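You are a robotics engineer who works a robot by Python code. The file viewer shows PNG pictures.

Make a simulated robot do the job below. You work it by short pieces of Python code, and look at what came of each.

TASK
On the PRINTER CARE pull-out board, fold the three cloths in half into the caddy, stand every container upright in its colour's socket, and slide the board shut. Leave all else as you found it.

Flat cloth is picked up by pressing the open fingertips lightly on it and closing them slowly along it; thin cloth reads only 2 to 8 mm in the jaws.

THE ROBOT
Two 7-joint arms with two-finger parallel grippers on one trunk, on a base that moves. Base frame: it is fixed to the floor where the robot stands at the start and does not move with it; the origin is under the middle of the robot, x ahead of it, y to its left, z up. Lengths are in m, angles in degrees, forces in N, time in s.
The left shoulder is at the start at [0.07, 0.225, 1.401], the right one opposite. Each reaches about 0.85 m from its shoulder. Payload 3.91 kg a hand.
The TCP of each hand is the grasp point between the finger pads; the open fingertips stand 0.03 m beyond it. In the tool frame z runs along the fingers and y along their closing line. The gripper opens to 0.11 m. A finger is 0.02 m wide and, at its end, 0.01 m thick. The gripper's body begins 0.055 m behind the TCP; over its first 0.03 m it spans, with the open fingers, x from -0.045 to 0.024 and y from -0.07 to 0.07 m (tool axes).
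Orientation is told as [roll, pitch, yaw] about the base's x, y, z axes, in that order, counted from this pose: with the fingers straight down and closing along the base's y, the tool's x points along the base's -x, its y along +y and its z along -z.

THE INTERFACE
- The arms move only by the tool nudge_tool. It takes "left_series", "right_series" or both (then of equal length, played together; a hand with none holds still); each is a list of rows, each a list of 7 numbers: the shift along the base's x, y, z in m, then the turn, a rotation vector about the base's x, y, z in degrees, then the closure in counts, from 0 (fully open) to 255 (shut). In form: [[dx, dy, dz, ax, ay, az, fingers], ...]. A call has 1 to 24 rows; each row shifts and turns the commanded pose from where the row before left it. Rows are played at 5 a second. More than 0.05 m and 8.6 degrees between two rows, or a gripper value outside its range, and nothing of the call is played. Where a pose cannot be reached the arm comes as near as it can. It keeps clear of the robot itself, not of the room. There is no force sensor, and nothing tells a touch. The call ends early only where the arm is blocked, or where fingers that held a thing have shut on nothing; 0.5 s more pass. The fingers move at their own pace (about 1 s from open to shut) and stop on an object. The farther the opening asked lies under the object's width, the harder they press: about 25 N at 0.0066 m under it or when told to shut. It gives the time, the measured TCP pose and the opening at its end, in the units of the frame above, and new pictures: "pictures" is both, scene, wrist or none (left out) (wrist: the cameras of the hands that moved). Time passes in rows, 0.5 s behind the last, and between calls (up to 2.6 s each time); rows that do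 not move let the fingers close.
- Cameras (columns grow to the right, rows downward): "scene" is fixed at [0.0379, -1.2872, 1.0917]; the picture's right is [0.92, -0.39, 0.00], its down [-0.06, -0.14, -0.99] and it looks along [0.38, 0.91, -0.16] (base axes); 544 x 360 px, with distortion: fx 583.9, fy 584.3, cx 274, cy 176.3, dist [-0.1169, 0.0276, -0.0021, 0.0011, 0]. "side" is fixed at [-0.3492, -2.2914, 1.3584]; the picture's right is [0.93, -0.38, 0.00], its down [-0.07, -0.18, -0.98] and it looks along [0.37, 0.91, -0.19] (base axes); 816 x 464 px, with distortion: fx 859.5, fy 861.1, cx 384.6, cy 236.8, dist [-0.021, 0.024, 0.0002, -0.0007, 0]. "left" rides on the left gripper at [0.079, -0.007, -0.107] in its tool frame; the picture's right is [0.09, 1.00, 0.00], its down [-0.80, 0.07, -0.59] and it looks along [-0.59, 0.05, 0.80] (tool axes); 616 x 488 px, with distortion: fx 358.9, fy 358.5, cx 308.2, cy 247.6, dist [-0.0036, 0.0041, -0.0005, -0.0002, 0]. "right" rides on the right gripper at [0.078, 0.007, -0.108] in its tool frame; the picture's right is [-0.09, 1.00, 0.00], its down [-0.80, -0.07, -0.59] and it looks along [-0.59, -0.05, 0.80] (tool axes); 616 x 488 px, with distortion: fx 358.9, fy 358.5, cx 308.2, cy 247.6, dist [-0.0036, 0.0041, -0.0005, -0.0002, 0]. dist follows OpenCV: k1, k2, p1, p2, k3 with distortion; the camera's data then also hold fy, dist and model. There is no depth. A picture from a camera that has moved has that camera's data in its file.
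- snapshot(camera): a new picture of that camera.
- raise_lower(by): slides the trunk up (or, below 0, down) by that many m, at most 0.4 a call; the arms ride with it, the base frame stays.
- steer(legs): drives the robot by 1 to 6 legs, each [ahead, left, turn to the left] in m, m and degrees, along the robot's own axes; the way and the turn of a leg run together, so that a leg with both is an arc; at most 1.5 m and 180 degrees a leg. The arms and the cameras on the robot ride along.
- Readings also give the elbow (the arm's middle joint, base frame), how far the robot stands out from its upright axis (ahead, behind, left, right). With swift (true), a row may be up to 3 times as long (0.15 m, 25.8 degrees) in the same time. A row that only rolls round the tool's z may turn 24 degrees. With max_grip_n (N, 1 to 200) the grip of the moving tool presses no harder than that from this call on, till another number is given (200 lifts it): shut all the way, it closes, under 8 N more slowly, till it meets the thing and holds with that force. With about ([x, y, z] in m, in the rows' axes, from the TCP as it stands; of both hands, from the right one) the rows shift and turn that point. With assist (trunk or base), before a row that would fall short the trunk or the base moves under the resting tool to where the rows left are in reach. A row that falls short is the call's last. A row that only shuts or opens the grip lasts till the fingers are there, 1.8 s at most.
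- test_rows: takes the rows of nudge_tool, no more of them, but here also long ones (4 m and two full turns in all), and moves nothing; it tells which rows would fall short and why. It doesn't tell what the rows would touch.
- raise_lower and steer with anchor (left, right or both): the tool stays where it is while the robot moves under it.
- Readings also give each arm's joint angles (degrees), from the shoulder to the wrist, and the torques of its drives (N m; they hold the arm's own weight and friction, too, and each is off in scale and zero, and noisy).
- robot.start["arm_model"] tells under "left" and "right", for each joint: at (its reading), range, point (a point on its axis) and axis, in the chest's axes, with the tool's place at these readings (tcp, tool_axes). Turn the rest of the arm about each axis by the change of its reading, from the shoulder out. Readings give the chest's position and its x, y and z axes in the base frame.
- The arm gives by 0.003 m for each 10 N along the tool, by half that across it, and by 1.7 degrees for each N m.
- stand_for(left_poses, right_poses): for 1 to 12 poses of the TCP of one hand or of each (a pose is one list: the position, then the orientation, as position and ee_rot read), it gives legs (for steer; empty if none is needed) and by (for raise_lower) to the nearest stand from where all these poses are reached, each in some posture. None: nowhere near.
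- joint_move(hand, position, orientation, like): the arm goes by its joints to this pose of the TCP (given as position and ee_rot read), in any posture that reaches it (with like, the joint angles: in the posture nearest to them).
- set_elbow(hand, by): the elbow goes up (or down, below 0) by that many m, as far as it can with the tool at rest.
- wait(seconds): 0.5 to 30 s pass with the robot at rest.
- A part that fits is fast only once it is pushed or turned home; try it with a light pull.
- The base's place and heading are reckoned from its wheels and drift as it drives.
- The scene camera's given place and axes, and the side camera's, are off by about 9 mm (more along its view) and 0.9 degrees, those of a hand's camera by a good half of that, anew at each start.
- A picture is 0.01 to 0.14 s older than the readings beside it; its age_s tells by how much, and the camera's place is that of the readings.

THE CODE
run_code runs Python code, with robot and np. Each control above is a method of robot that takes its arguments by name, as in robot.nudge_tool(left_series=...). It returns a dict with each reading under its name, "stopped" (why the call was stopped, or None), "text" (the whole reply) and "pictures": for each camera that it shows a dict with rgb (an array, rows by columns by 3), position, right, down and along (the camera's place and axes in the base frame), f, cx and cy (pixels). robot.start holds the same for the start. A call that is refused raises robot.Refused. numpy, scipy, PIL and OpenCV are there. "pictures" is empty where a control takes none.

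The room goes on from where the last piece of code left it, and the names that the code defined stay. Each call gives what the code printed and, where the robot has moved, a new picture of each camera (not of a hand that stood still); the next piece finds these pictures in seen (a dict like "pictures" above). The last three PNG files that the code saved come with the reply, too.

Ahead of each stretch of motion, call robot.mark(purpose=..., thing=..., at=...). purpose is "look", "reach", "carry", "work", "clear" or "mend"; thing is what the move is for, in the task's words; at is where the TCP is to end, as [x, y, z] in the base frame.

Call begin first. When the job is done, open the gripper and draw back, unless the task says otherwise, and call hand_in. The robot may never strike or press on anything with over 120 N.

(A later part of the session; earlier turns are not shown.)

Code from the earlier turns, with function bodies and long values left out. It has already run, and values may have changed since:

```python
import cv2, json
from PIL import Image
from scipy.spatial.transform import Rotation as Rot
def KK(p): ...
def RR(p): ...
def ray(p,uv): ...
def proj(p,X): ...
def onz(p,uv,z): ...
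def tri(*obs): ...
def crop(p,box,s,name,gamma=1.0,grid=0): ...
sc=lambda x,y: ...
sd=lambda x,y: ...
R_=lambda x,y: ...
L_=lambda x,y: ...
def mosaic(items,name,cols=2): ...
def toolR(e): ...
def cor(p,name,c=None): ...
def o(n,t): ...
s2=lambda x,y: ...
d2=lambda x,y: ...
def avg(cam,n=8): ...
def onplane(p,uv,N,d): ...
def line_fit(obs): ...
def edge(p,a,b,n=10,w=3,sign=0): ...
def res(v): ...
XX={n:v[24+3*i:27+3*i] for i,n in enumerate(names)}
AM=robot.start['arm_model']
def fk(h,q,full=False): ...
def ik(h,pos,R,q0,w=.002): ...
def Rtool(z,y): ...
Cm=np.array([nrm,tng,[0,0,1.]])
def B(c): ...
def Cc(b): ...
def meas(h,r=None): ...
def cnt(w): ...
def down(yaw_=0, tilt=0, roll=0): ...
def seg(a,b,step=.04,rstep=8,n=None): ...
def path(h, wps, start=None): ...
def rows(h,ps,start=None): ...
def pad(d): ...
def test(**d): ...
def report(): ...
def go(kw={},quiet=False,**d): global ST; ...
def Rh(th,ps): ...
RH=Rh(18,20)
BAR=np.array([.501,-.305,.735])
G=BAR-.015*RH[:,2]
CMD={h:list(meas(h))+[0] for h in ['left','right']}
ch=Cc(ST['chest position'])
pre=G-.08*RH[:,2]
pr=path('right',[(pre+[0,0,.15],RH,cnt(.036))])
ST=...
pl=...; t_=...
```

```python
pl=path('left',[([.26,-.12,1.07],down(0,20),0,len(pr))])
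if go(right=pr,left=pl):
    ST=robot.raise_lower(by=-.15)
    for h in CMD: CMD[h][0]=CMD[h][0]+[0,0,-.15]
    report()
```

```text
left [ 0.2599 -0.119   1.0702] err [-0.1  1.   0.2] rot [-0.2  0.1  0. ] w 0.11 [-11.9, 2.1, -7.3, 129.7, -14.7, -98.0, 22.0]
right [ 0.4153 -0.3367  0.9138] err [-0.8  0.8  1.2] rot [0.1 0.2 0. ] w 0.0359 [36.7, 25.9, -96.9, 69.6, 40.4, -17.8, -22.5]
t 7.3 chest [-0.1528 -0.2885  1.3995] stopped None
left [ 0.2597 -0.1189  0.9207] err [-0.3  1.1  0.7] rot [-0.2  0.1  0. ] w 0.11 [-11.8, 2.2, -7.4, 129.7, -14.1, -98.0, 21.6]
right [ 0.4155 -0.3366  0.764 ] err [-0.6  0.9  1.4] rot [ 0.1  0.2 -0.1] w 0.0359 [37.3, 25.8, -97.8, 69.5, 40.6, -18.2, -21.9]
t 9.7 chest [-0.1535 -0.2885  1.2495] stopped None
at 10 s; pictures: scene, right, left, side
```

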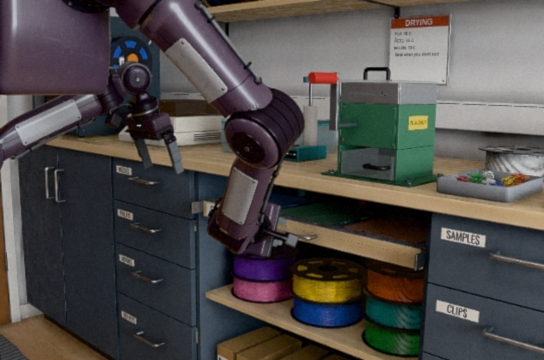

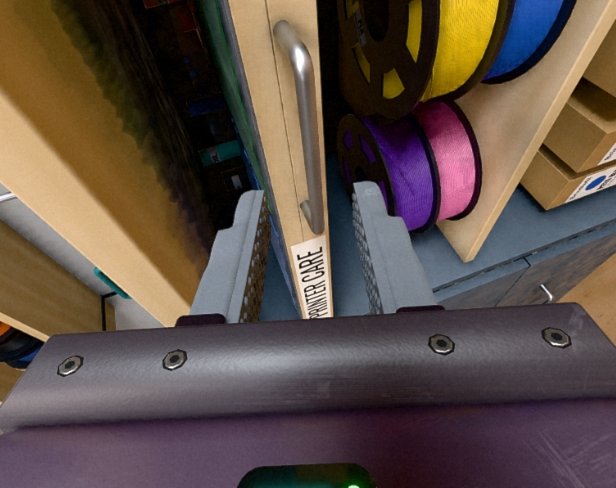

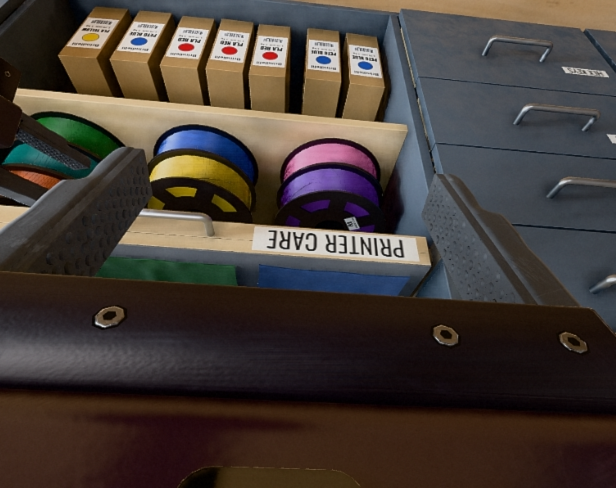

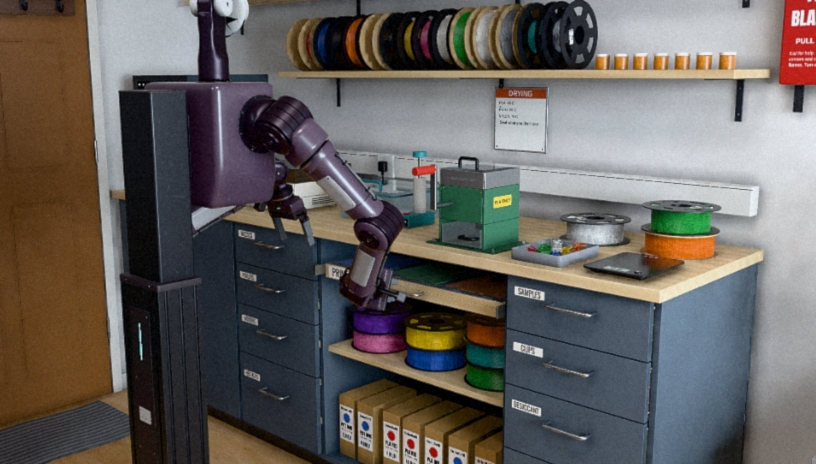

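```python
V2=dict(seen)
def PJ(p,name,c): return proj(cor(p,name),[B(x) for x in np.atleast_2d(c)])
def overlay(p,name,pts,fn,s=2,gamma=.7,lines=None,box=None):
    a=(255*(np.asarray(p['rgb'],float)/255.)**gamma).astype(np.uint8)
    box=box or (0,0,a.shape[1],a.shape[0])
    im=cv2.resize(a[box[1]:box[3],box[0]:box[2]],None,fx=s,fy=s,interpolation=cv2.INTER_CUBIC)
    f=lambda q:(int((q[0]-box[0]+.5)*s),int((q[1]-box[1]+.5)*s))
    if len(pts):
        for q in PJ(p,name,pts): cv2.circle(im,f(q),2,(255,0,0),-1)
    for l in lines or []:
        u=PJ(p,name,l)
        for a_,b_ in zip(u[:-1],u[1:]): cv2.line(im,f(a_),f(b_),(0,255,0),1)
    Image.fromarray(im).save(fn)
pts=[[.501,t,.735] for t in np.linspace(-.354,-.219,8)]+[[.531,-.354,.735],[.531,-.219,.735]]+[Cc(XX[n]) for n in ['BR','TR','BL','TL','bTL','bBL']]
overlay(V2['right'],'right',pts,'a.png',3,box=(100,0,450,330));overlay(V2['left'],'left',pts,'b.png',3,box=(80,150,480,330))
ap=path('right',[(G,None,None,.03)])
test(right=ap+path('right',[(G-[.47,0,0],None,255,.04)],start=ap[-1]));
```

```text
right hand would fall short: row 15 (row 15: the arm would meet the robot's body; short by 0.02 m and 0.0 degrees; the last pose is in reach with the trunk moved by 0.15 m; with assist the robot looks for a place from which the rows are in reach)
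at 10 s; pictures: scene, side, a.png, b.png
```

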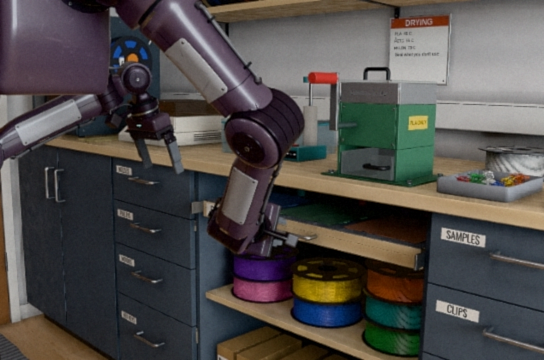

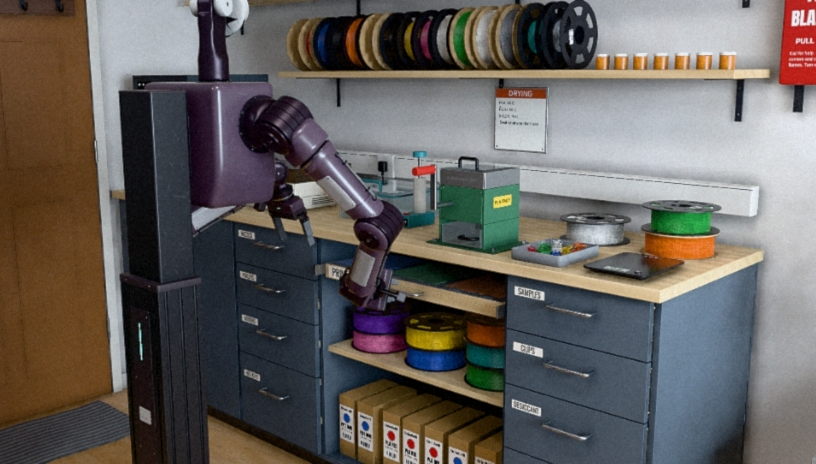

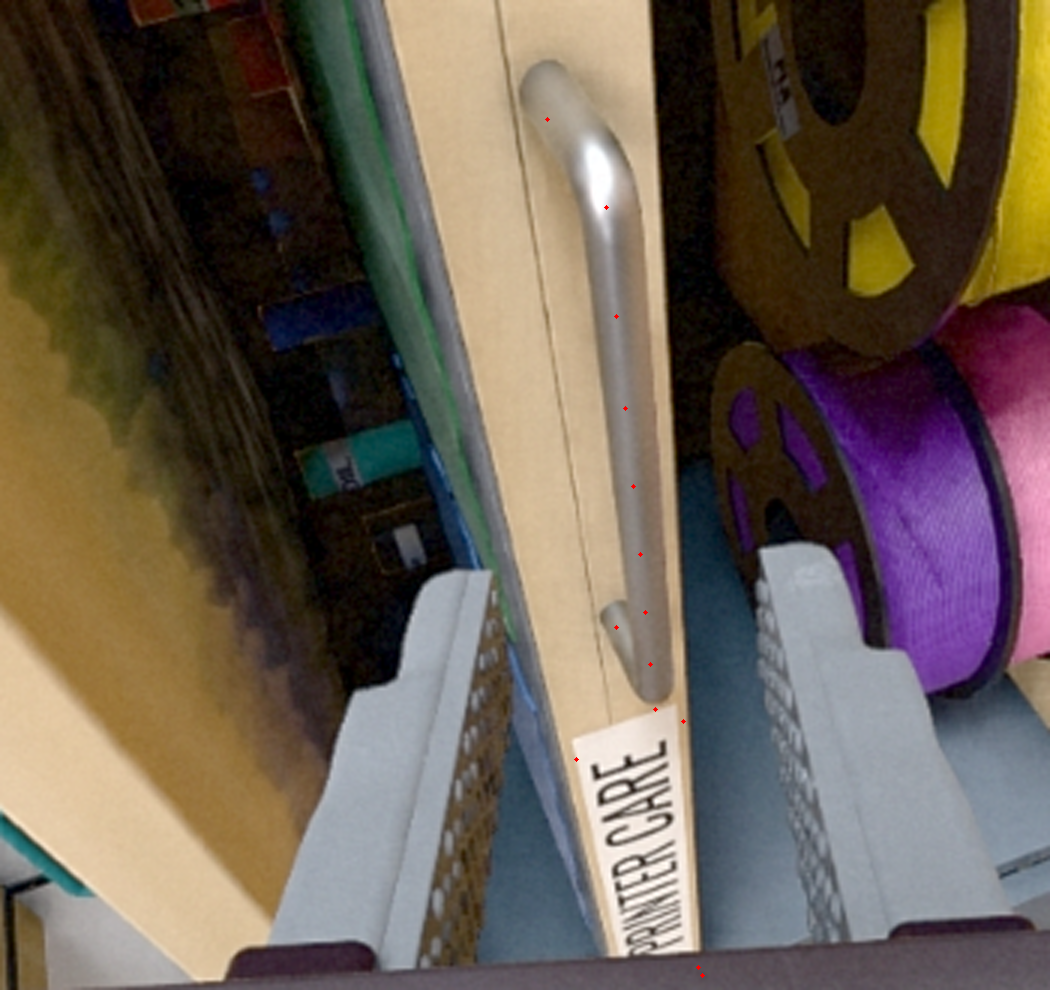

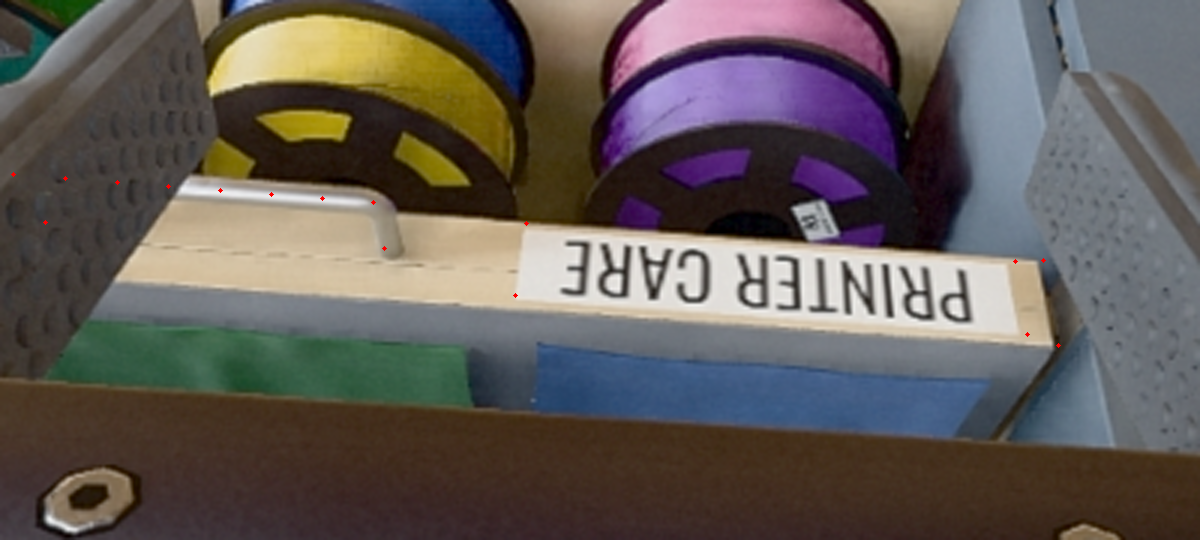

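```python
ap=path('right',[(G,None,None,.022),(None,None,None,1)])
go(right=ap)
go(right=path('right',[(None,None,255,1)]),kw=dict(max_grip_n=25))
if .005<ST['right_gripper_width']<.015:
    robot.mark(purpose='work',thing='PRINTER CARE pull-out board',at=list(B(G-[.3,0,0])))
    s=np.cumsum([.005,.012,.02]+[.025]*9+[.02,.012,.006])
    go(right=[[G-[x,0,0],RH,255] for x in s])
    print(ST['right_joint torques'])
```

```text
left [ 0.2595 -0.1188  0.9202] err [-0.5  1.2  0.2] rot [-0.1  0.1  0.1] w 0.11 [-11.9, 2.3, -7.5, 129.7, -14.1, -97.9, 21.6]
right [ 0.4871 -0.3092  0.741 ] err [-0.5  0.9  1.6] rot [0.1 0.2 0. ] w 0.0359 [39.1, 9.8, -93.2, 42.2, 32.9, -8.8, -14.9]
t 11.1 chest [-0.1532 -0.2885  1.2494] stopped None
left [ 0.2598 -0.1186  0.92  ] err [-0.2  1.4  0. ] rot [-0.2  0.1  0. ] w 0.11 [-11.8, 2.3, -7.5, 129.7, -14.1, -97.9, 21.6]
right [ 0.4871 -0.3092  0.7401] err [-0.5  1.   0.7] rot [0.1 0.3 0. ] w 0.0099 [39.1, 9.7, -93.2, 42.0, 32.8, -8.7, -14.9]
t 12.1 chest [-0.1531 -0.2881  1.2494] stopped None
left [ 0.2598 -0.1188  0.9196] err [-0.2  1.2 -0.4] rot [-0.2  0.1  0. ] w 0.11 [-11.9, 2.4, -7.5, 129.6, -14.1, -97.8, 21.7]
right [ 0.1919 -0.3091  0.74  ] err [4.3 1.1 0.6] rot [-0.3  0.  -0.4] w 0.0099 [18.5, 25.8, -109.9, 83.2, 71.8, -18.9, -44.1]
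t 15.5 chest [-0.1529 -0.2881  1.25  ] stopped None
[1.88, -1.65, -0.92, 7.02, 1.0, 1.03, 0.11]
at 15 s; pictures: scene, right, side
```

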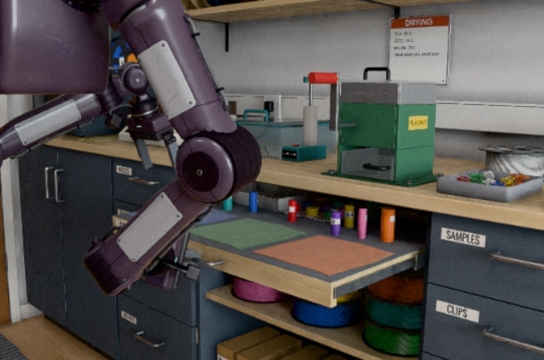

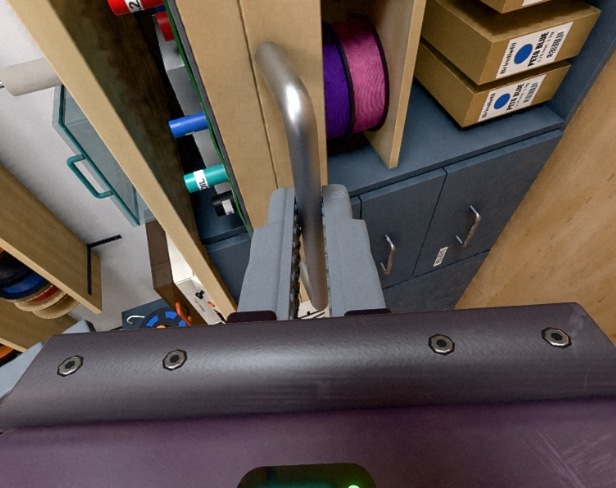

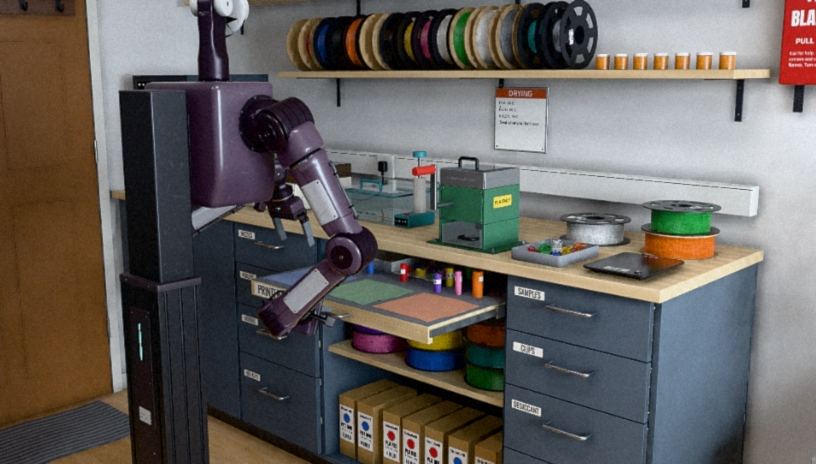

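```python
V3=dict(seen);V3['left']=avg('left',4);A3={c:avg(c,8) for c in ['scene','side']}
crop(V3['left'],(0,0,616,330),2.3,'a.png',.7,20)
crop(A3['scene'],(170,170,450,320),5,'b.png',.6,20)
test(right=[[G-[.3+x,0,0],RH,255] for x in np.arange(.01,.21,.01)]);
```

```text
right hand would fall short: row 14, 15, 16, 17, 18, 19, 20 (row 14: the arm would meet the robot's body; short by 0.007 m and 0.0 degrees; no clear posture reaches the last pose from here; it does with the base 0.071 m ahead and 0.071 to the left; it does with the tool turned by [-4.0, 9.0, 11.0] degrees about the base axes; with assist the robot looks for a place from which the rows are in reach)
at 15 s; pictures: scene, side, a.png, b.png
```

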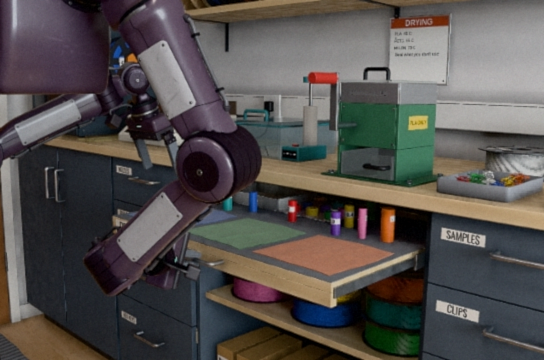

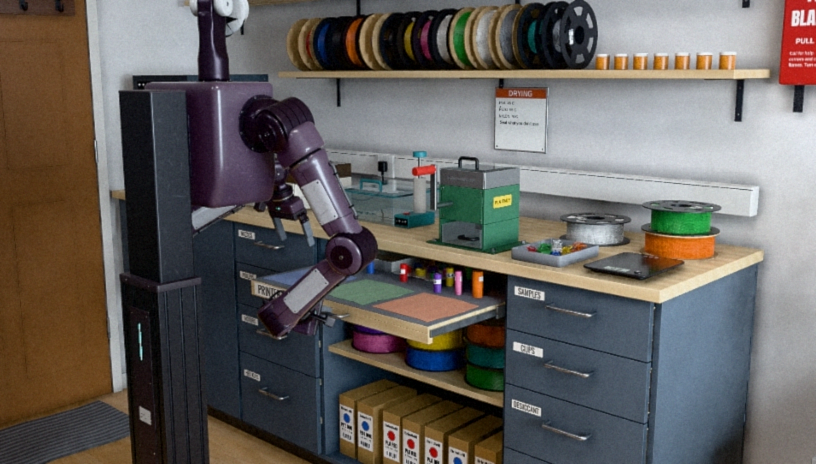

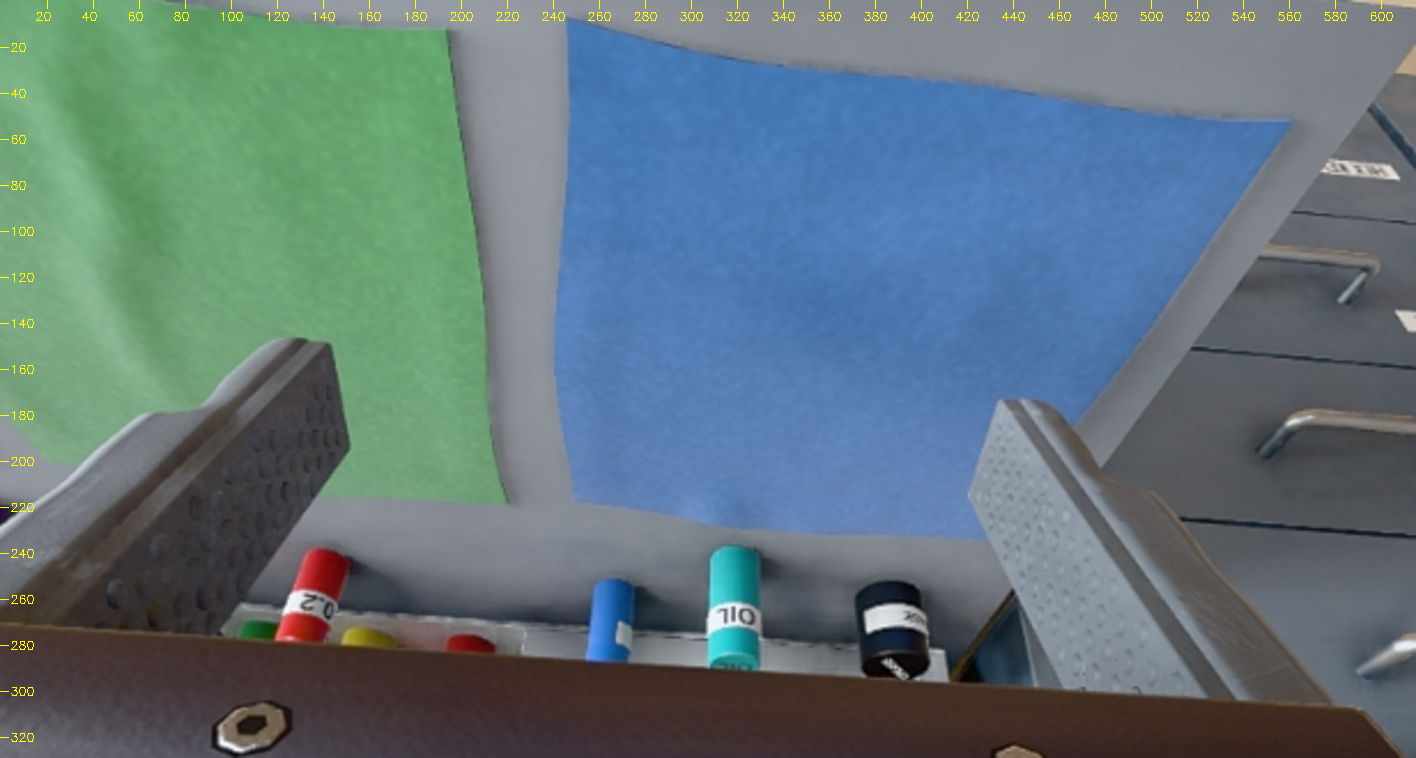

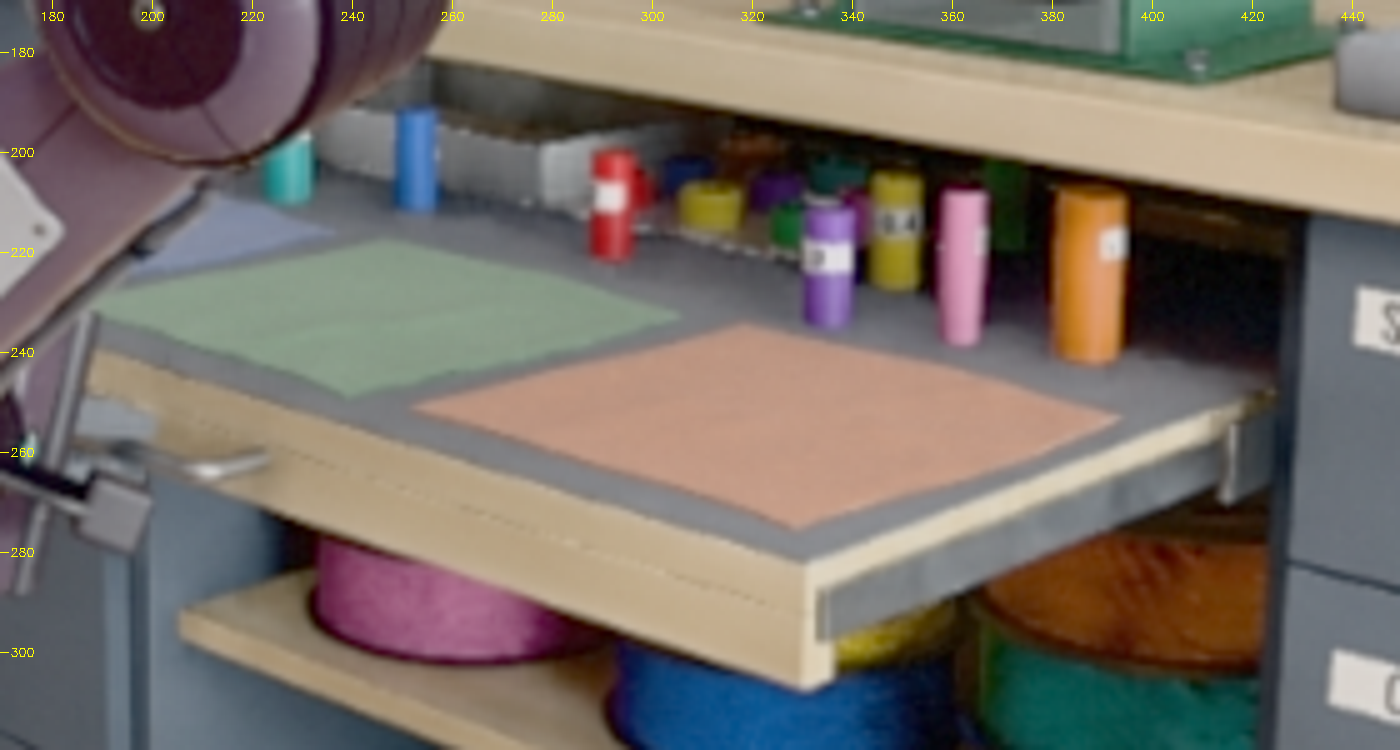

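```python
def pullpose(x,ps,th=18):
    R=Rh(th,ps);return [BAR-[x,0,0]-.015*R[:,2],R,255]
for ps,th in [(35,18),(45,18),(30,30)]:
    xs=np.arange(.31,.541,.01)
    test(right=[pullpose(x,np.interp(x,[.3,.48],[20,ps]),np.interp(x,[.3,.48],[18,th])) for x in xs])
pl_=cor(V3['left'],'left')
for n,u in [('blueFL',(561,52)),('blueFR',(246,7)),('blueBR',(249,217)),('greenFL',(194,12)),('greenBL',(220,218)),('teal',(319,238)),('blue',(266,252)),('black',(387,253)),('red',(141,239)),('caddyR',(228,272)),('caddyL',(410,282))]:
    print(n,Cc(onz(pl_,u,.759)))
```

```text
every row is in reach
every row is in reach
every row is in reach
blueFL [0.2714 0.0417 0.759 ]
blueFR [ 0.265  -0.1532  0.759 ]
blueBR [ 0.4618 -0.1621  0.759 ]
greenFL [ 0.2707 -0.184   0.759 ]
greenBL [ 0.4673 -0.1925  0.759 ]
teal [ 0.4898 -0.0863  0.759 ]
blue [ 0.5264 -0.1455  0.759 ]
black [ 0.5096 -0.0043  0.759 ]
red [ 0.5182 -0.2885  0.759 ]
caddyR [ 0.5814 -0.1958  0.759 ]
caddyL [0.5742 0.044  0.759 ]
at 15 s; pictures: scene, side
```

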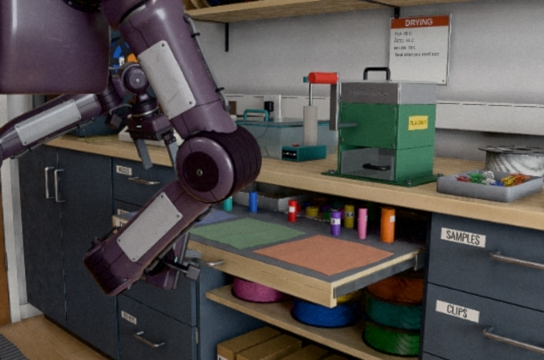

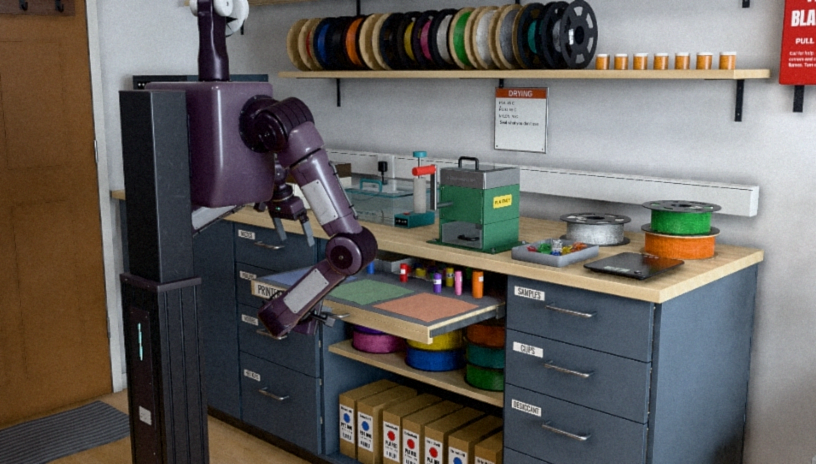

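```python
psf=lambda x:np.interp(x,[.3,.48],[20,35])
xs=.3+np.cumsum([.008]+[.015]*11+[.007])
robot.mark(purpose='work',thing='PRINTER CARE pull-out board',at=list(B(pullpose(xs[-1],35)[0])))
go(right=[pullpose(x,psf(x)) for x in xs]);print(ST['right_joint torques'],xs[-1])
V4={'left':avg('left',4)};crop(V4['left'],(0,0,616,330),2.3,'a.png',.7,20)
```

```text
left [ 0.2597 -0.1193  0.9197] err [-0.3  0.7 -0.3] rot [-0.1  0.1  0.1] w 0.11 [-11.7, 2.3, -7.5, 129.4, -14.1, -97.9, 21.7]
right [ 0.0133 -0.3138  0.7395] err [ 4.  -0.2  0.7] rot [-0.6  0.2 -1.2] w 0.0099 [-4.4, 34.0, -104.7, 87.9, 69.7, 9.2, -52.8]
t 18.4 chest [-0.154  -0.2887  1.2497] stopped None
[-4.78, 0.7, -5.37, 7.74, -0.18, 2.19, 0.02] 0.48000000000000004
at 18 s; pictures: scene, right, side, a.png
```

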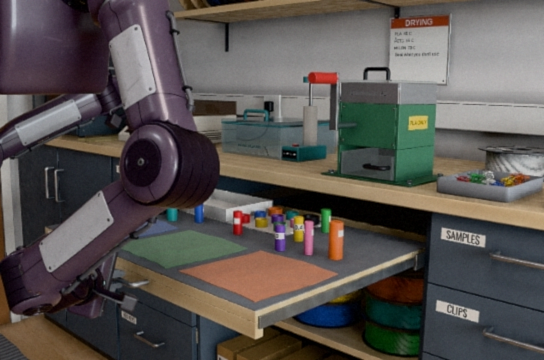

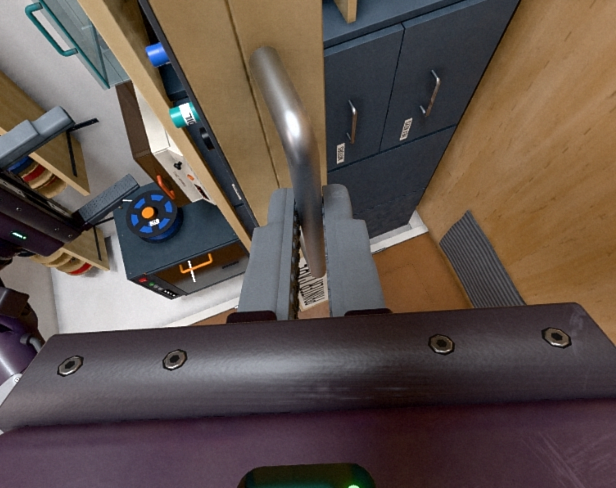

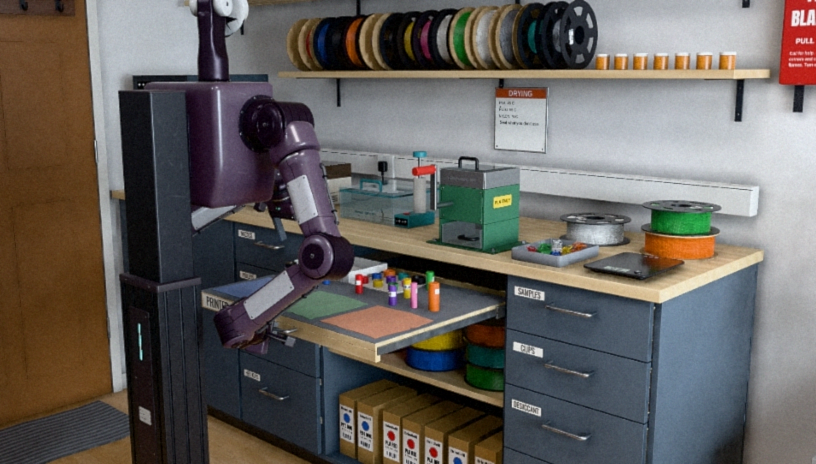

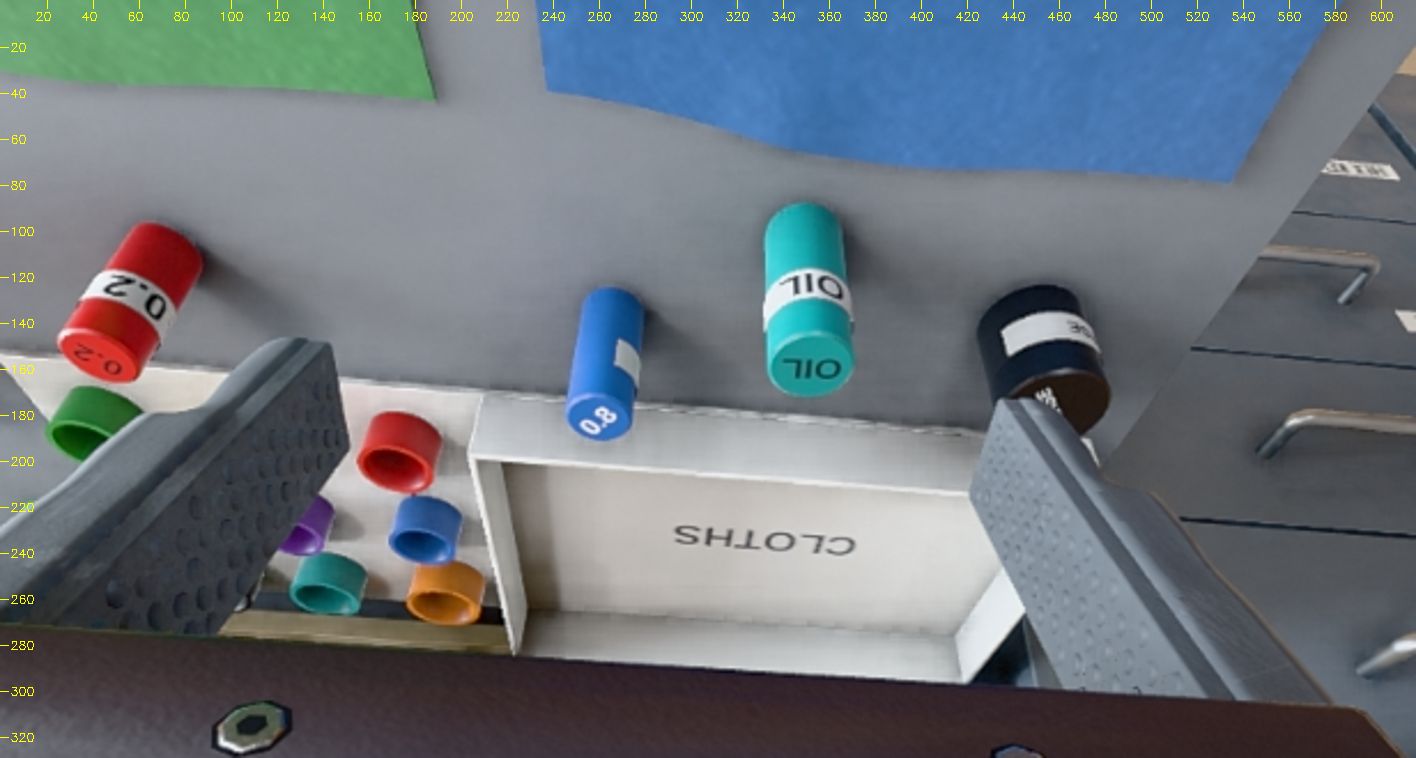

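```python
pl_=cor(V4['left'],'left')
for n,u,z in [('caddy floor BR',(228,264),.762),('caddy floor BL',(416,277),.762),('caddy FR',(209,171),.759),('orange',(191,263),.78),('board back',(150,270),.759),('tealfront',(349,88),.759)]:
    print(n,Cc(onz(pl_,u,z)))
for ps in [35,45]:
    test(right=[pullpose(x,np.interp(x,[.48,.56],[35,ps])) for x in np.arange(.49,.621,.01)])
```

```text
caddy floor BR [ 0.5556 -0.1931  0.762 ]
caddy floor BL [0.555  0.0449 0.762 ]
caddy FR [ 0.4002 -0.1945  0.759 ]
orange [ 0.5285 -0.2297  0.78  ]
board back [ 0.5906 -0.2988  0.759 ]
tealfront [ 0.3088 -0.0854  0.759 ]
right hand would fall short: row 9, 10, 11, 12, 13, 14 (row 9: the arm would meet the robot's body; short by 0.01 m and 0.0 degrees; no clear posture reaches the last pose from here; it does with the base 0.071 m ahead and 0.071 to the left; it does with the tool turned by [-12.0, 14.0, 24.0] degrees about the base axes; with assist the robot looks for a place from which the rows are in reach)
right hand would fall short: row 13, 14 (row 13: the arm would meet the robot's body; short by 0.01 m and 0.0 degrees; no clear posture reaches the last pose from here; it does with the base 0.071 m ahead and 0.071 to the left; it does with the tool turned by [-13.0, 11.0, 25.0] degrees about the base axes; with assist the robot looks for a place from which the rows are in reach)
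at 18 s; pictures: scene, side
```

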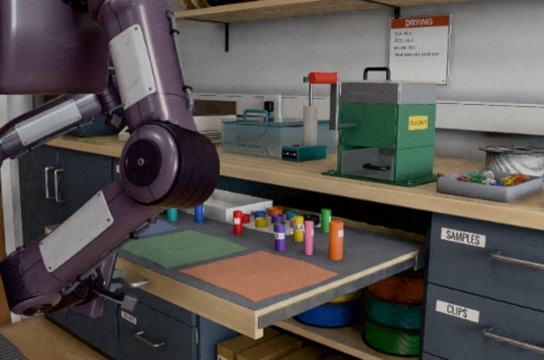

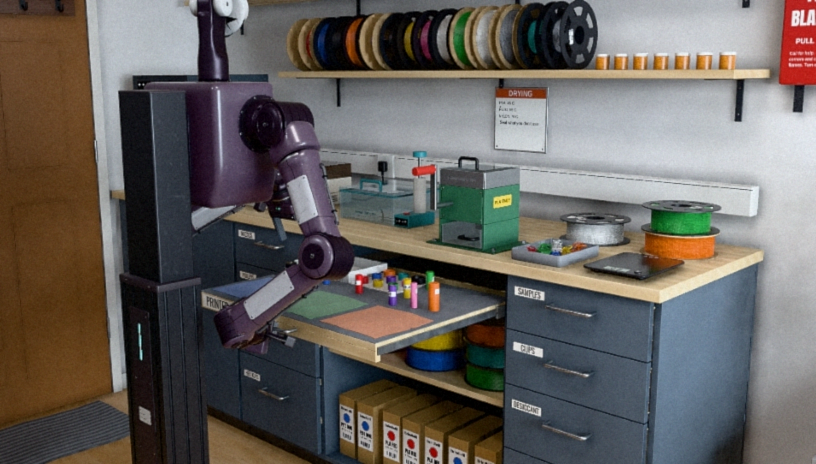

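```python
psf=lambda x:np.interp(x,[.3,.48,.56],[20,35,45])
robot.mark(purpose='work',thing='PRINTER CARE pull-out board',at=list(B(pullpose(.58,45)[0])))
for xs in [np.linspace(.49,.53,5),np.linspace(.538,.562,4),np.linspace(.57,.586,3)]:
    ok=go(right=[pullpose(x,psf(x)) for x in xs]);print(ST['right_joint torques'],xs[-1])
    e=meas('right')[0][0]-CMD['right'][0][0]
    pp=robot.snapshot(camera='left')['pictures']['left']
    a=pp['rgb'].astype(int);m=(a[...,1]-a[...,0]>70)&(abs(a[...,1]-a[...,2])<30);m[:,:300]=False;m[200:]=False
    print('teal',np.argwhere(m).mean(0) if m.any() else None)
    if not ok or e>.0065: break
V5={'left':avg('left',4)};crop(V5['left'],(0,0,616,330),2.3,'a.png',.7,20)
```

```text
left [ 0.2598 -0.1196  0.9198] err [-0.2  0.4 -0.2] rot [-0.1  0.1  0.1] w 0.11 [-11.7, 2.3, -7.5, 129.4, -14.0, -97.9, 21.7]
right [-0.0364 -0.3155  0.7391] err [ 3.3 -0.6  0.6] rot [-0.6 -0.1 -1.5] w 0.0099 [-7.1, 35.0, -107.6, 85.6, 69.9, 15.9, -52.2]
t 19.9 chest [-0.1542 -0.2891  1.2497] stopped None
[-6.18, 0.35, -6.35, 7.65, -0.75, 2.46, 0.02] 0.53
teal [ 59.3308 366.9567]
left [ 0.2604 -0.1197  0.9195] err [ 0.4  0.3 -0.5] rot [-0.1  0.2  0.1] w 0.11 [-11.7, 2.3, -7.5, 129.4, -14.0, -97.9, 21.7]
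right [-0.0649 -0.3165  0.7388] err [ 6.1 -0.9  0.5] rot [-0.6 -0.3 -1.4] w 0.0099 [-8.5, 35.4, -109.1, 83.9, 69.7, 20.0, -51.9]
t 21.2 chest [-0.1535 -0.2893  1.2497] stopped None
[-10.11, -0.41, -8.28, 6.17, -1.81, 2.15, 0.12] 0.562
teal [ 20.8628 385.7855]
left [ 0.2616 -0.1196  0.9191] err [ 1.6  0.4 -0.9] rot [-0.1  0.2  0.1] w 0.11 [-12.1, 2.4, -7.6, 130.0, -14.1, -97.9, 21.8]
right [-0.0702 -0.3156  0.7399] err [24.9  0.   1.6] rot [-0.5 -1.6 -2.2] w 0.0099 [-11.6, 34.4, -106.6, 82.3, 70.4, 22.6, -53.1]
t 22.4 chest [-0.1486 -0.2891  1.2491] stopped None
[-27.22, 2.1, -21.03, 3.04, -7.14, 2.54, 0.23] 0.586
teal [ 19.5984 386.233 ]
at 22 s; pictures: scene, right, side, a.png
```

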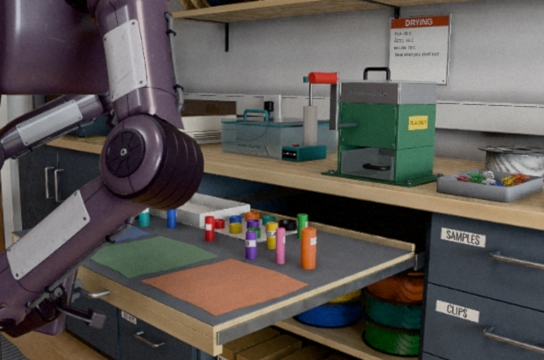

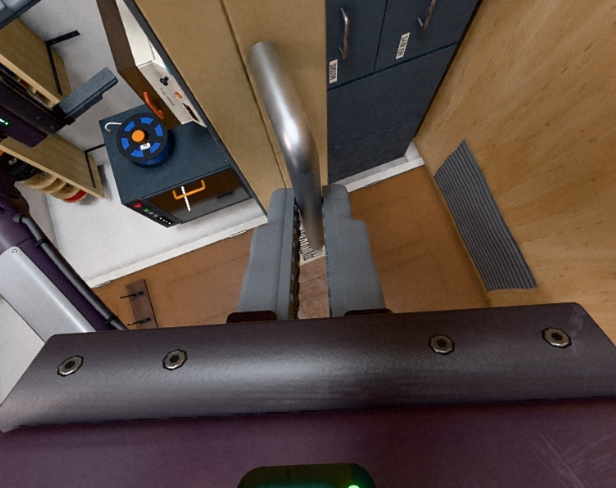

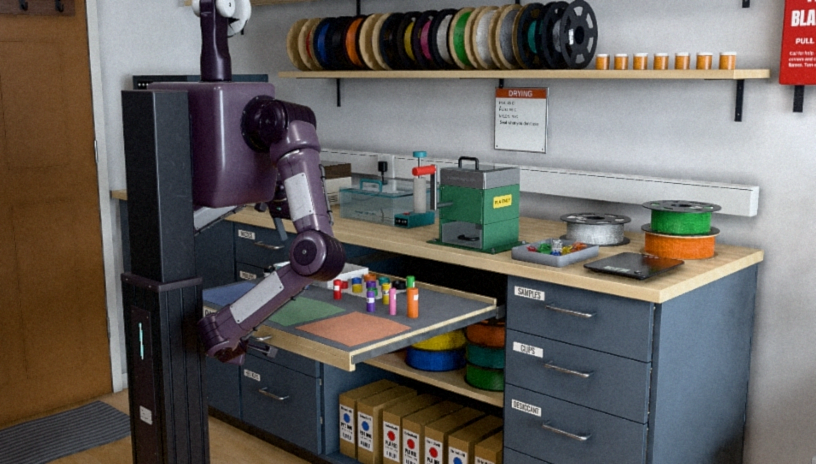

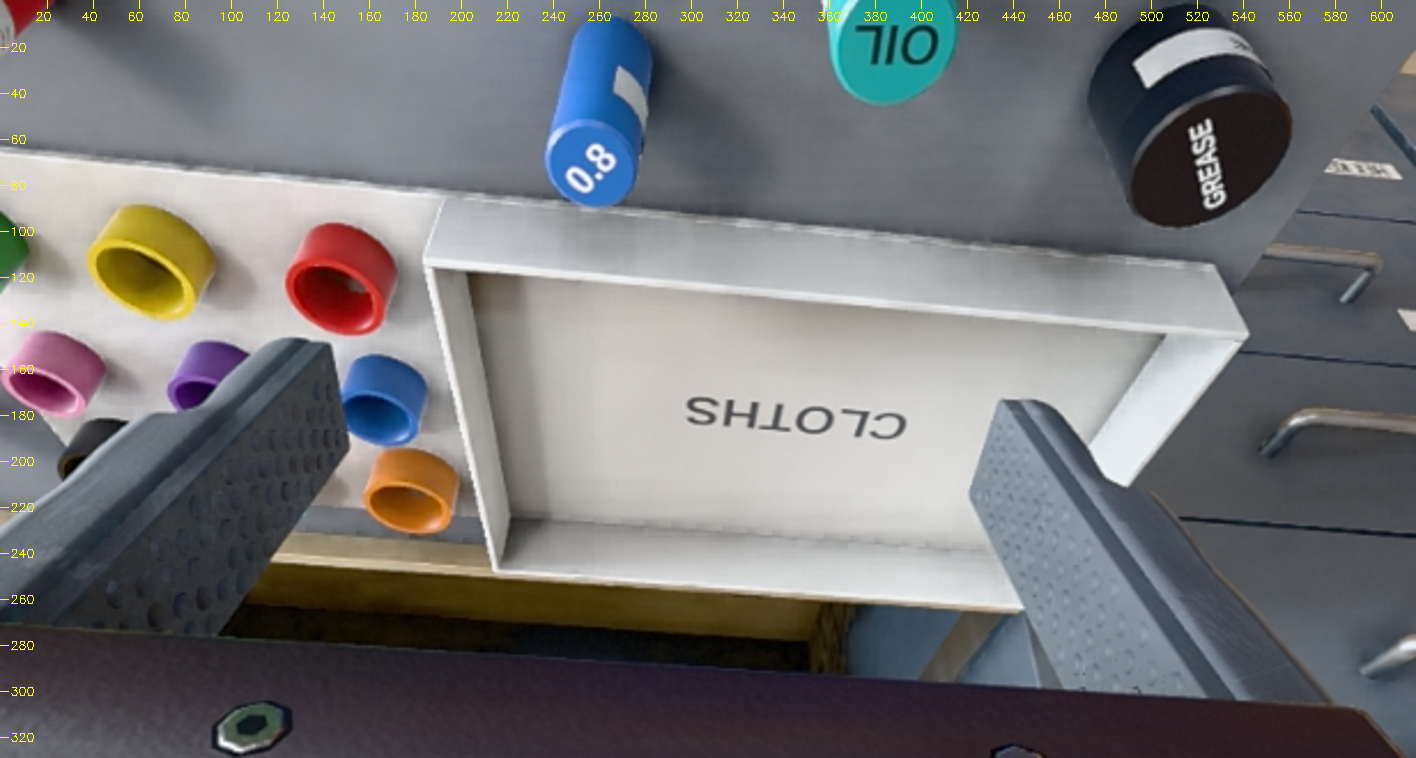

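```python
p0=pullpose(.558,45)
robot.mark(purpose='clear',thing='PRINTER CARE pull-out board handle',at=list(B(p0[0]+[-.03,-.11,.0])))
ps=path('right',[(p0[0],p0[1],255,2),(None,None,cnt(.04),1),(None,None,None,2),(p0[0]+[-.025,-.04,0.004],None,None,2),(p0[0]+[-.03,-.11,.01],None,None,2)])
r=robot.test_rows(right_series=rows('right',ps));print(r['text'])
if 'every row' in r['text']: go(right=ps)
ch=Cc(ST['chest position'])
```

```text
every row is in reach
left [ 0.2593 -0.1198  0.9201] err [-0.7  0.2  0.1] rot [-0.1  0.1  0.1] w 0.11 [-11.5, 2.2, -7.5, 129.2, -14.0, -98.0, 21.6]
right [-0.0982 -0.4244  0.749 ] err [-1.1  1.2  0.7] rot [0.  0.1 0.3] w 0.0399 [-18.4, 49.7, -99.8, 85.5, 69.6, 34.6, -45.6]
t 25.5 chest [-0.156  -0.2894  1.2492] stopped None
at 26 s; pictures: scene, right, side
```

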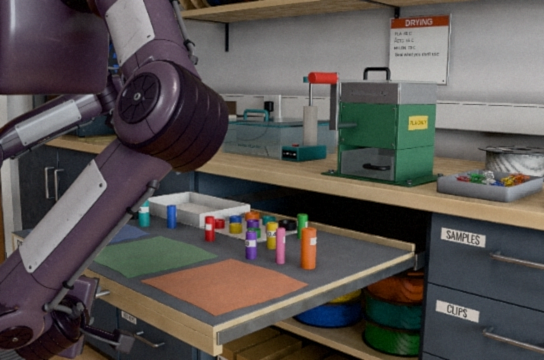

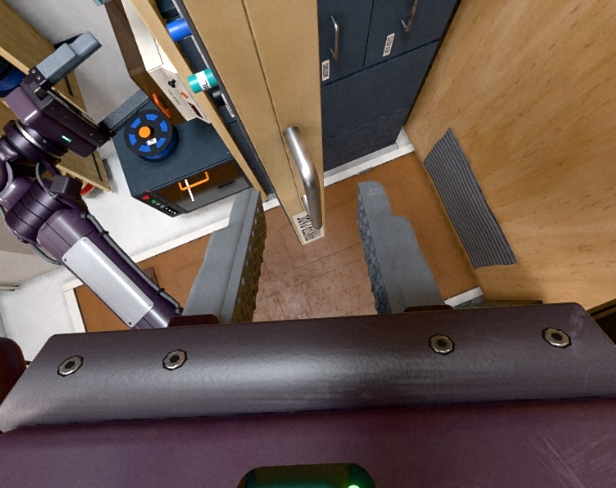

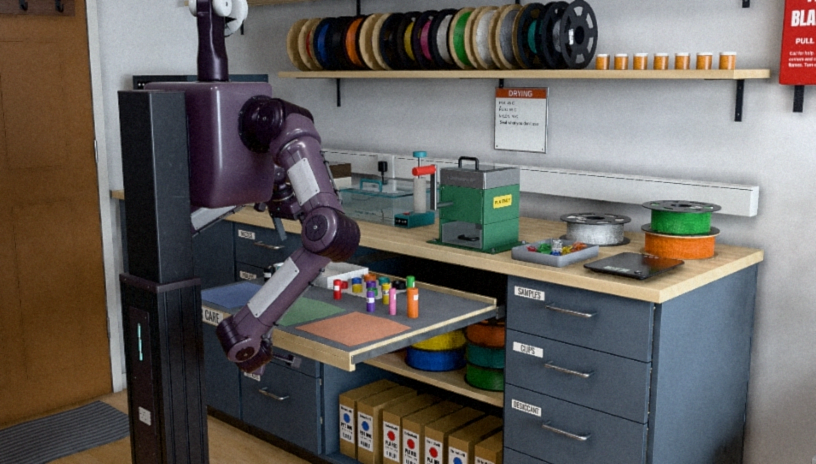

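```python
V6=dict(seen);V6['left']=avg('left',4)
for h in AM: AM[h]['range'][5]=[-97,115]
def RC(h,tilt=0): return Rot.from_euler('y',-tilt,degrees=True).as_matrix()@down(-90 if h=='left' else 90)
SG={'left':1,'right':-1}
def tippose(h,n,t,z,tilt,sep=.066):
    R=RC(h,tilt);return np.array([n,t+SG[h]*sep,z])-.03*R[:,2],R
key={'blue':(.105,-.058,.758,0),'blueUp':(.13,-.058,.93,0),'green':(.11,-.285,.758,0),'orange':(.11,-.52,.758,0),'orUp':(.13,-.52,.93,0),'over':(.36,-.075,.93,15),'back':(.45,-.075,.85,20),'laid':(.345,-.075,.775,30)}
def seed(h): return np.array([10,30,-50,80,0,-70,0.])
for tb,zc in [(-.289,1.40),(-.289,1.34),(-.2,1.40),(-.2,1.35)]:
    print('----',tb,zc)
    for k,a in key.items():
        s=''
        for h in ['left','right']:
            p,R=tippose(h,*a);q,e=ik(h,p-[ch[0],tb,zc],R,seed(h));s+=f' {h} {np.round(q).astype(int)} {e:.1f}'
        print(k,s)
def rpy(R): return list(Rot.from_matrix(Cm.T@R@np.diag([-1.,1,-1])).as_euler('xyz',degrees=True))
def P6(p,R): return [float(x) for x in list(B(p))+rpy(R)]
for ks in [list(key),['blue','blueUp','over','back','laid'],['green','over','back','laid']]:
    r=robot.stand_for(left_poses=[P6(*tippose('left',*key[k])) for k in ks],right_poses=[P6(*tippose('right',*key[k])) for k in ks]);print(ks,r['text'] if r else r)
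```

```text
---- -0.289 1.4
blue  left [ -2  55 -48  94 -42 -38   2] 0.0 right [ 11 -14 -65  53 -12 -70 -13] 0.0
blueUp  left [ 14  73 -46 121 -71 -30  35] 0.0 right [  6 -10 -60  87   0 -95 -29] 1.4
green  left [ -4  21 -45  89 -32 -68 -12] 0.0 right [ -4  20 -46  89 -31 -69 -13] 0.0
orange  left [ 11 -14 -64  53 -12 -69 -14] 0.0 right [ -1  55 -47  93 -43 -38   2] 0.0
orUp  left [  6 -10 -60  87   0 -95 -29] 1.4 right [ 14  73 -46 121 -71 -30  35] 0.0
over  left [ 27  44 -35  88 -71 -44   9] 0.0 right [ 33 -16 -48  56 -18 -79 -23] 0.0
back  left [ 32  30 -37  58 -43 -41 -22] 0.0 right [ 46 -21 -55  23 -14 -48 -21] 2.9
laid  left [ 15  43 -54  76 -12 -31 -19] 0.0 right [ 35 -21 -82  25  -3 -45  -5] 0.5
---- -0.289 1.34
blue  left [  0  63 -47 106 -51 -38  14] 0.0 right [  8 -10 -62  69 -14 -81 -13] 0.0
blueUp  left [ 20  78 -43 130 -80 -23  44] 0.0 right [  4  -8 -60  97   0 -95 -29] 4.3
green  left [-14  17 -34 102 -31 -80 -22] 0.0 right [-14  16 -35 102 -30 -80 -22] 0.0
orange  left [  8 -11 -62  68 -14 -81 -14] 0.0 right [  1  63 -47 105 -52 -38  14] 0.0
orUp  left [  4  -7 -60  97   0 -95 -29] 4.3 right [ 20  78 -43 130 -80 -23  44] 0.0
over  left [ 36  48 -38  94 -82 -39  22] 0.0 right [ 32 -17 -44  65 -18 -89 -26] 0.0
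back  left [ 33  33 -31  68 -55 -47 -14] 0.0 right [ 49 -21 -51  28 -20 -58 -19] 1.1
laid  left [ 13  49 -48  89 -20 -37 -15] 0.0 right [ 33 -12 -76  48   0 -60 -13] 0.0
---- -0.2 1.4
blue  left [ -3  43 -45  95 -44 -51   2] 0.0 right [  5   2 -60  73 -17 -72 -14] 0.0
blueUp  left [-32   2  -3 127  -1 -95 -85] 0.2 right [ -3   3 -54 104   0 -95 -36] 1.9
green  left [  1  10 -54  81 -22 -72 -14] 0.0 right [ -5  33 -42  93 -42 -60  -3] 0.0
orange  left [ 16 -21 -71  43 -16 -60  -2] 3.7 right [ -1  63 -49  88 -40 -25  -2] 0.0
orUp  left [ 11 -21 -64  72  -4 -92 -20] 2.1 right [ 11  88 -48 116 -57 -18  22] 0.0
over  left [  8   5  -1  93 -49 -83 -40] 0.0 right [ 24  -5 -40  74 -23 -83 -26] 0.0
back  left [ 31  21 -38  60 -39 -50 -22] 0.0 right [ 42 -12 -48  32 -15 -55 -28] 0.0
laid  left [ 18  35 -59  77  -7 -40 -20] 0.0 right [ 29  -1 -76  51   2 -52 -16] 0.0
---- -0.2 1.35
blue  left [ -2  47 -43 104 -57 -52  15] 0.0 right [  1   3 -56  84 -18 -81 -16] 0.0
blueUp  left [-36   3  -4 136   0 -95 -86] 2.1 right [ -4   5 -54 112   0 -95 -36] 4.2
green  left [ -4  10 -49  91 -22 -81 -18] 0.0 right [-10  30 -31 102 -58 -67   4] 0.0
orange  left [ 15 -21 -68  51 -18 -70  -3] 2.4 right [  1  72 -49  98 -44 -24   6] 0.0
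orUp  left [ 11 -21 -65  78   3 -95 -26] 2.8 right [-34  71  16 121 -82 -23  21] 0.0
over  left [  6  -2   2 101 -31 -93 -61] 0.0 right [ 23  -7 -37  81 -21 -91 -31] 0.0
back  left [ 30  22 -31  68 -48 -57 -18] 0.0 right [ 40  -8 -45  47 -21 -65 -26] 0.0
laid  left [ 16  39 -54  88 -14 -46 -18] 0.0 right [ 29   5 -73  65  -2 -60 -15] 0.0
['blue', 'blueUp', 'green', 'orange', 'orUp', 'over', 'back', 'laid'] legs: None
by: None
['blue', 'blueUp', 'over', 'back', 'laid'] legs: [[0.0, 0.0, 15.0]]
by: -0.1
['green', 'over', 'back', 'laid'] legs: [[0.075, 0.075, 0.0]]
by: 0.0
at 26 s; pictures: scene, side
```

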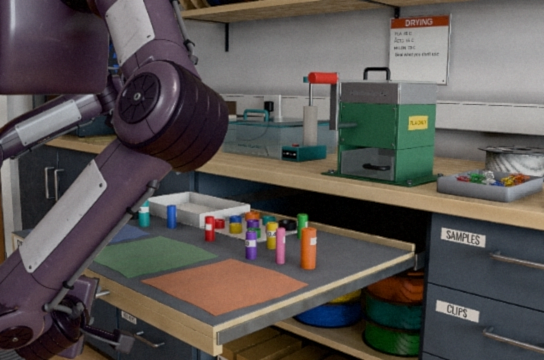

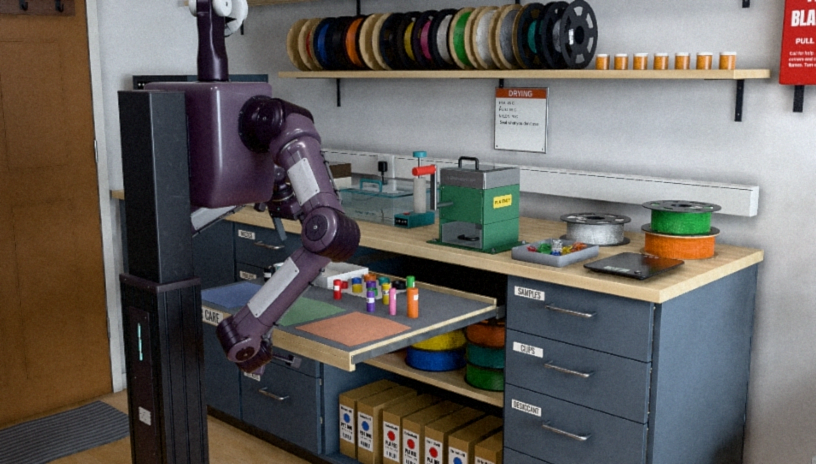

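```python
robot.mark(purpose='reach',thing='orange cloth',at=list(B([.11,-.586,.79])))
ST=robot.raise_lower(by=.15)
for h in CMD: CMD[h][0]=CMD[h][0]+[0,0,.15]
report()
V7={c:avg(c,6) for c in ['scene','side','left','right']}
crop(V7['left'],(0,0,616,330),2.3,'a.png',.8,20)
crop(V7['scene'],(60,180,430,350),3.8,'b.png',.7,20)
```

```text
left [ 0.2596 -0.1198  1.0693] err [-0.4  0.2 -0.7] rot [-0.1  0.1  0.1] w 0.11 [-11.6, 2.2, -7.4, 129.1, -14.1, -97.8, 21.7]
right [-0.0976 -0.4239  0.8987] err [-0.5  1.7  0.4] rot [0.  0.1 0.3] w 0.0399 [-18.3, 49.6, -100.0, 85.5, 69.6, 34.5, -45.6]
t 27.9 chest [-0.1556 -0.2894  1.3994] stopped None
at 28 s; pictures: scene, right, left, side, a.png, b.png
```

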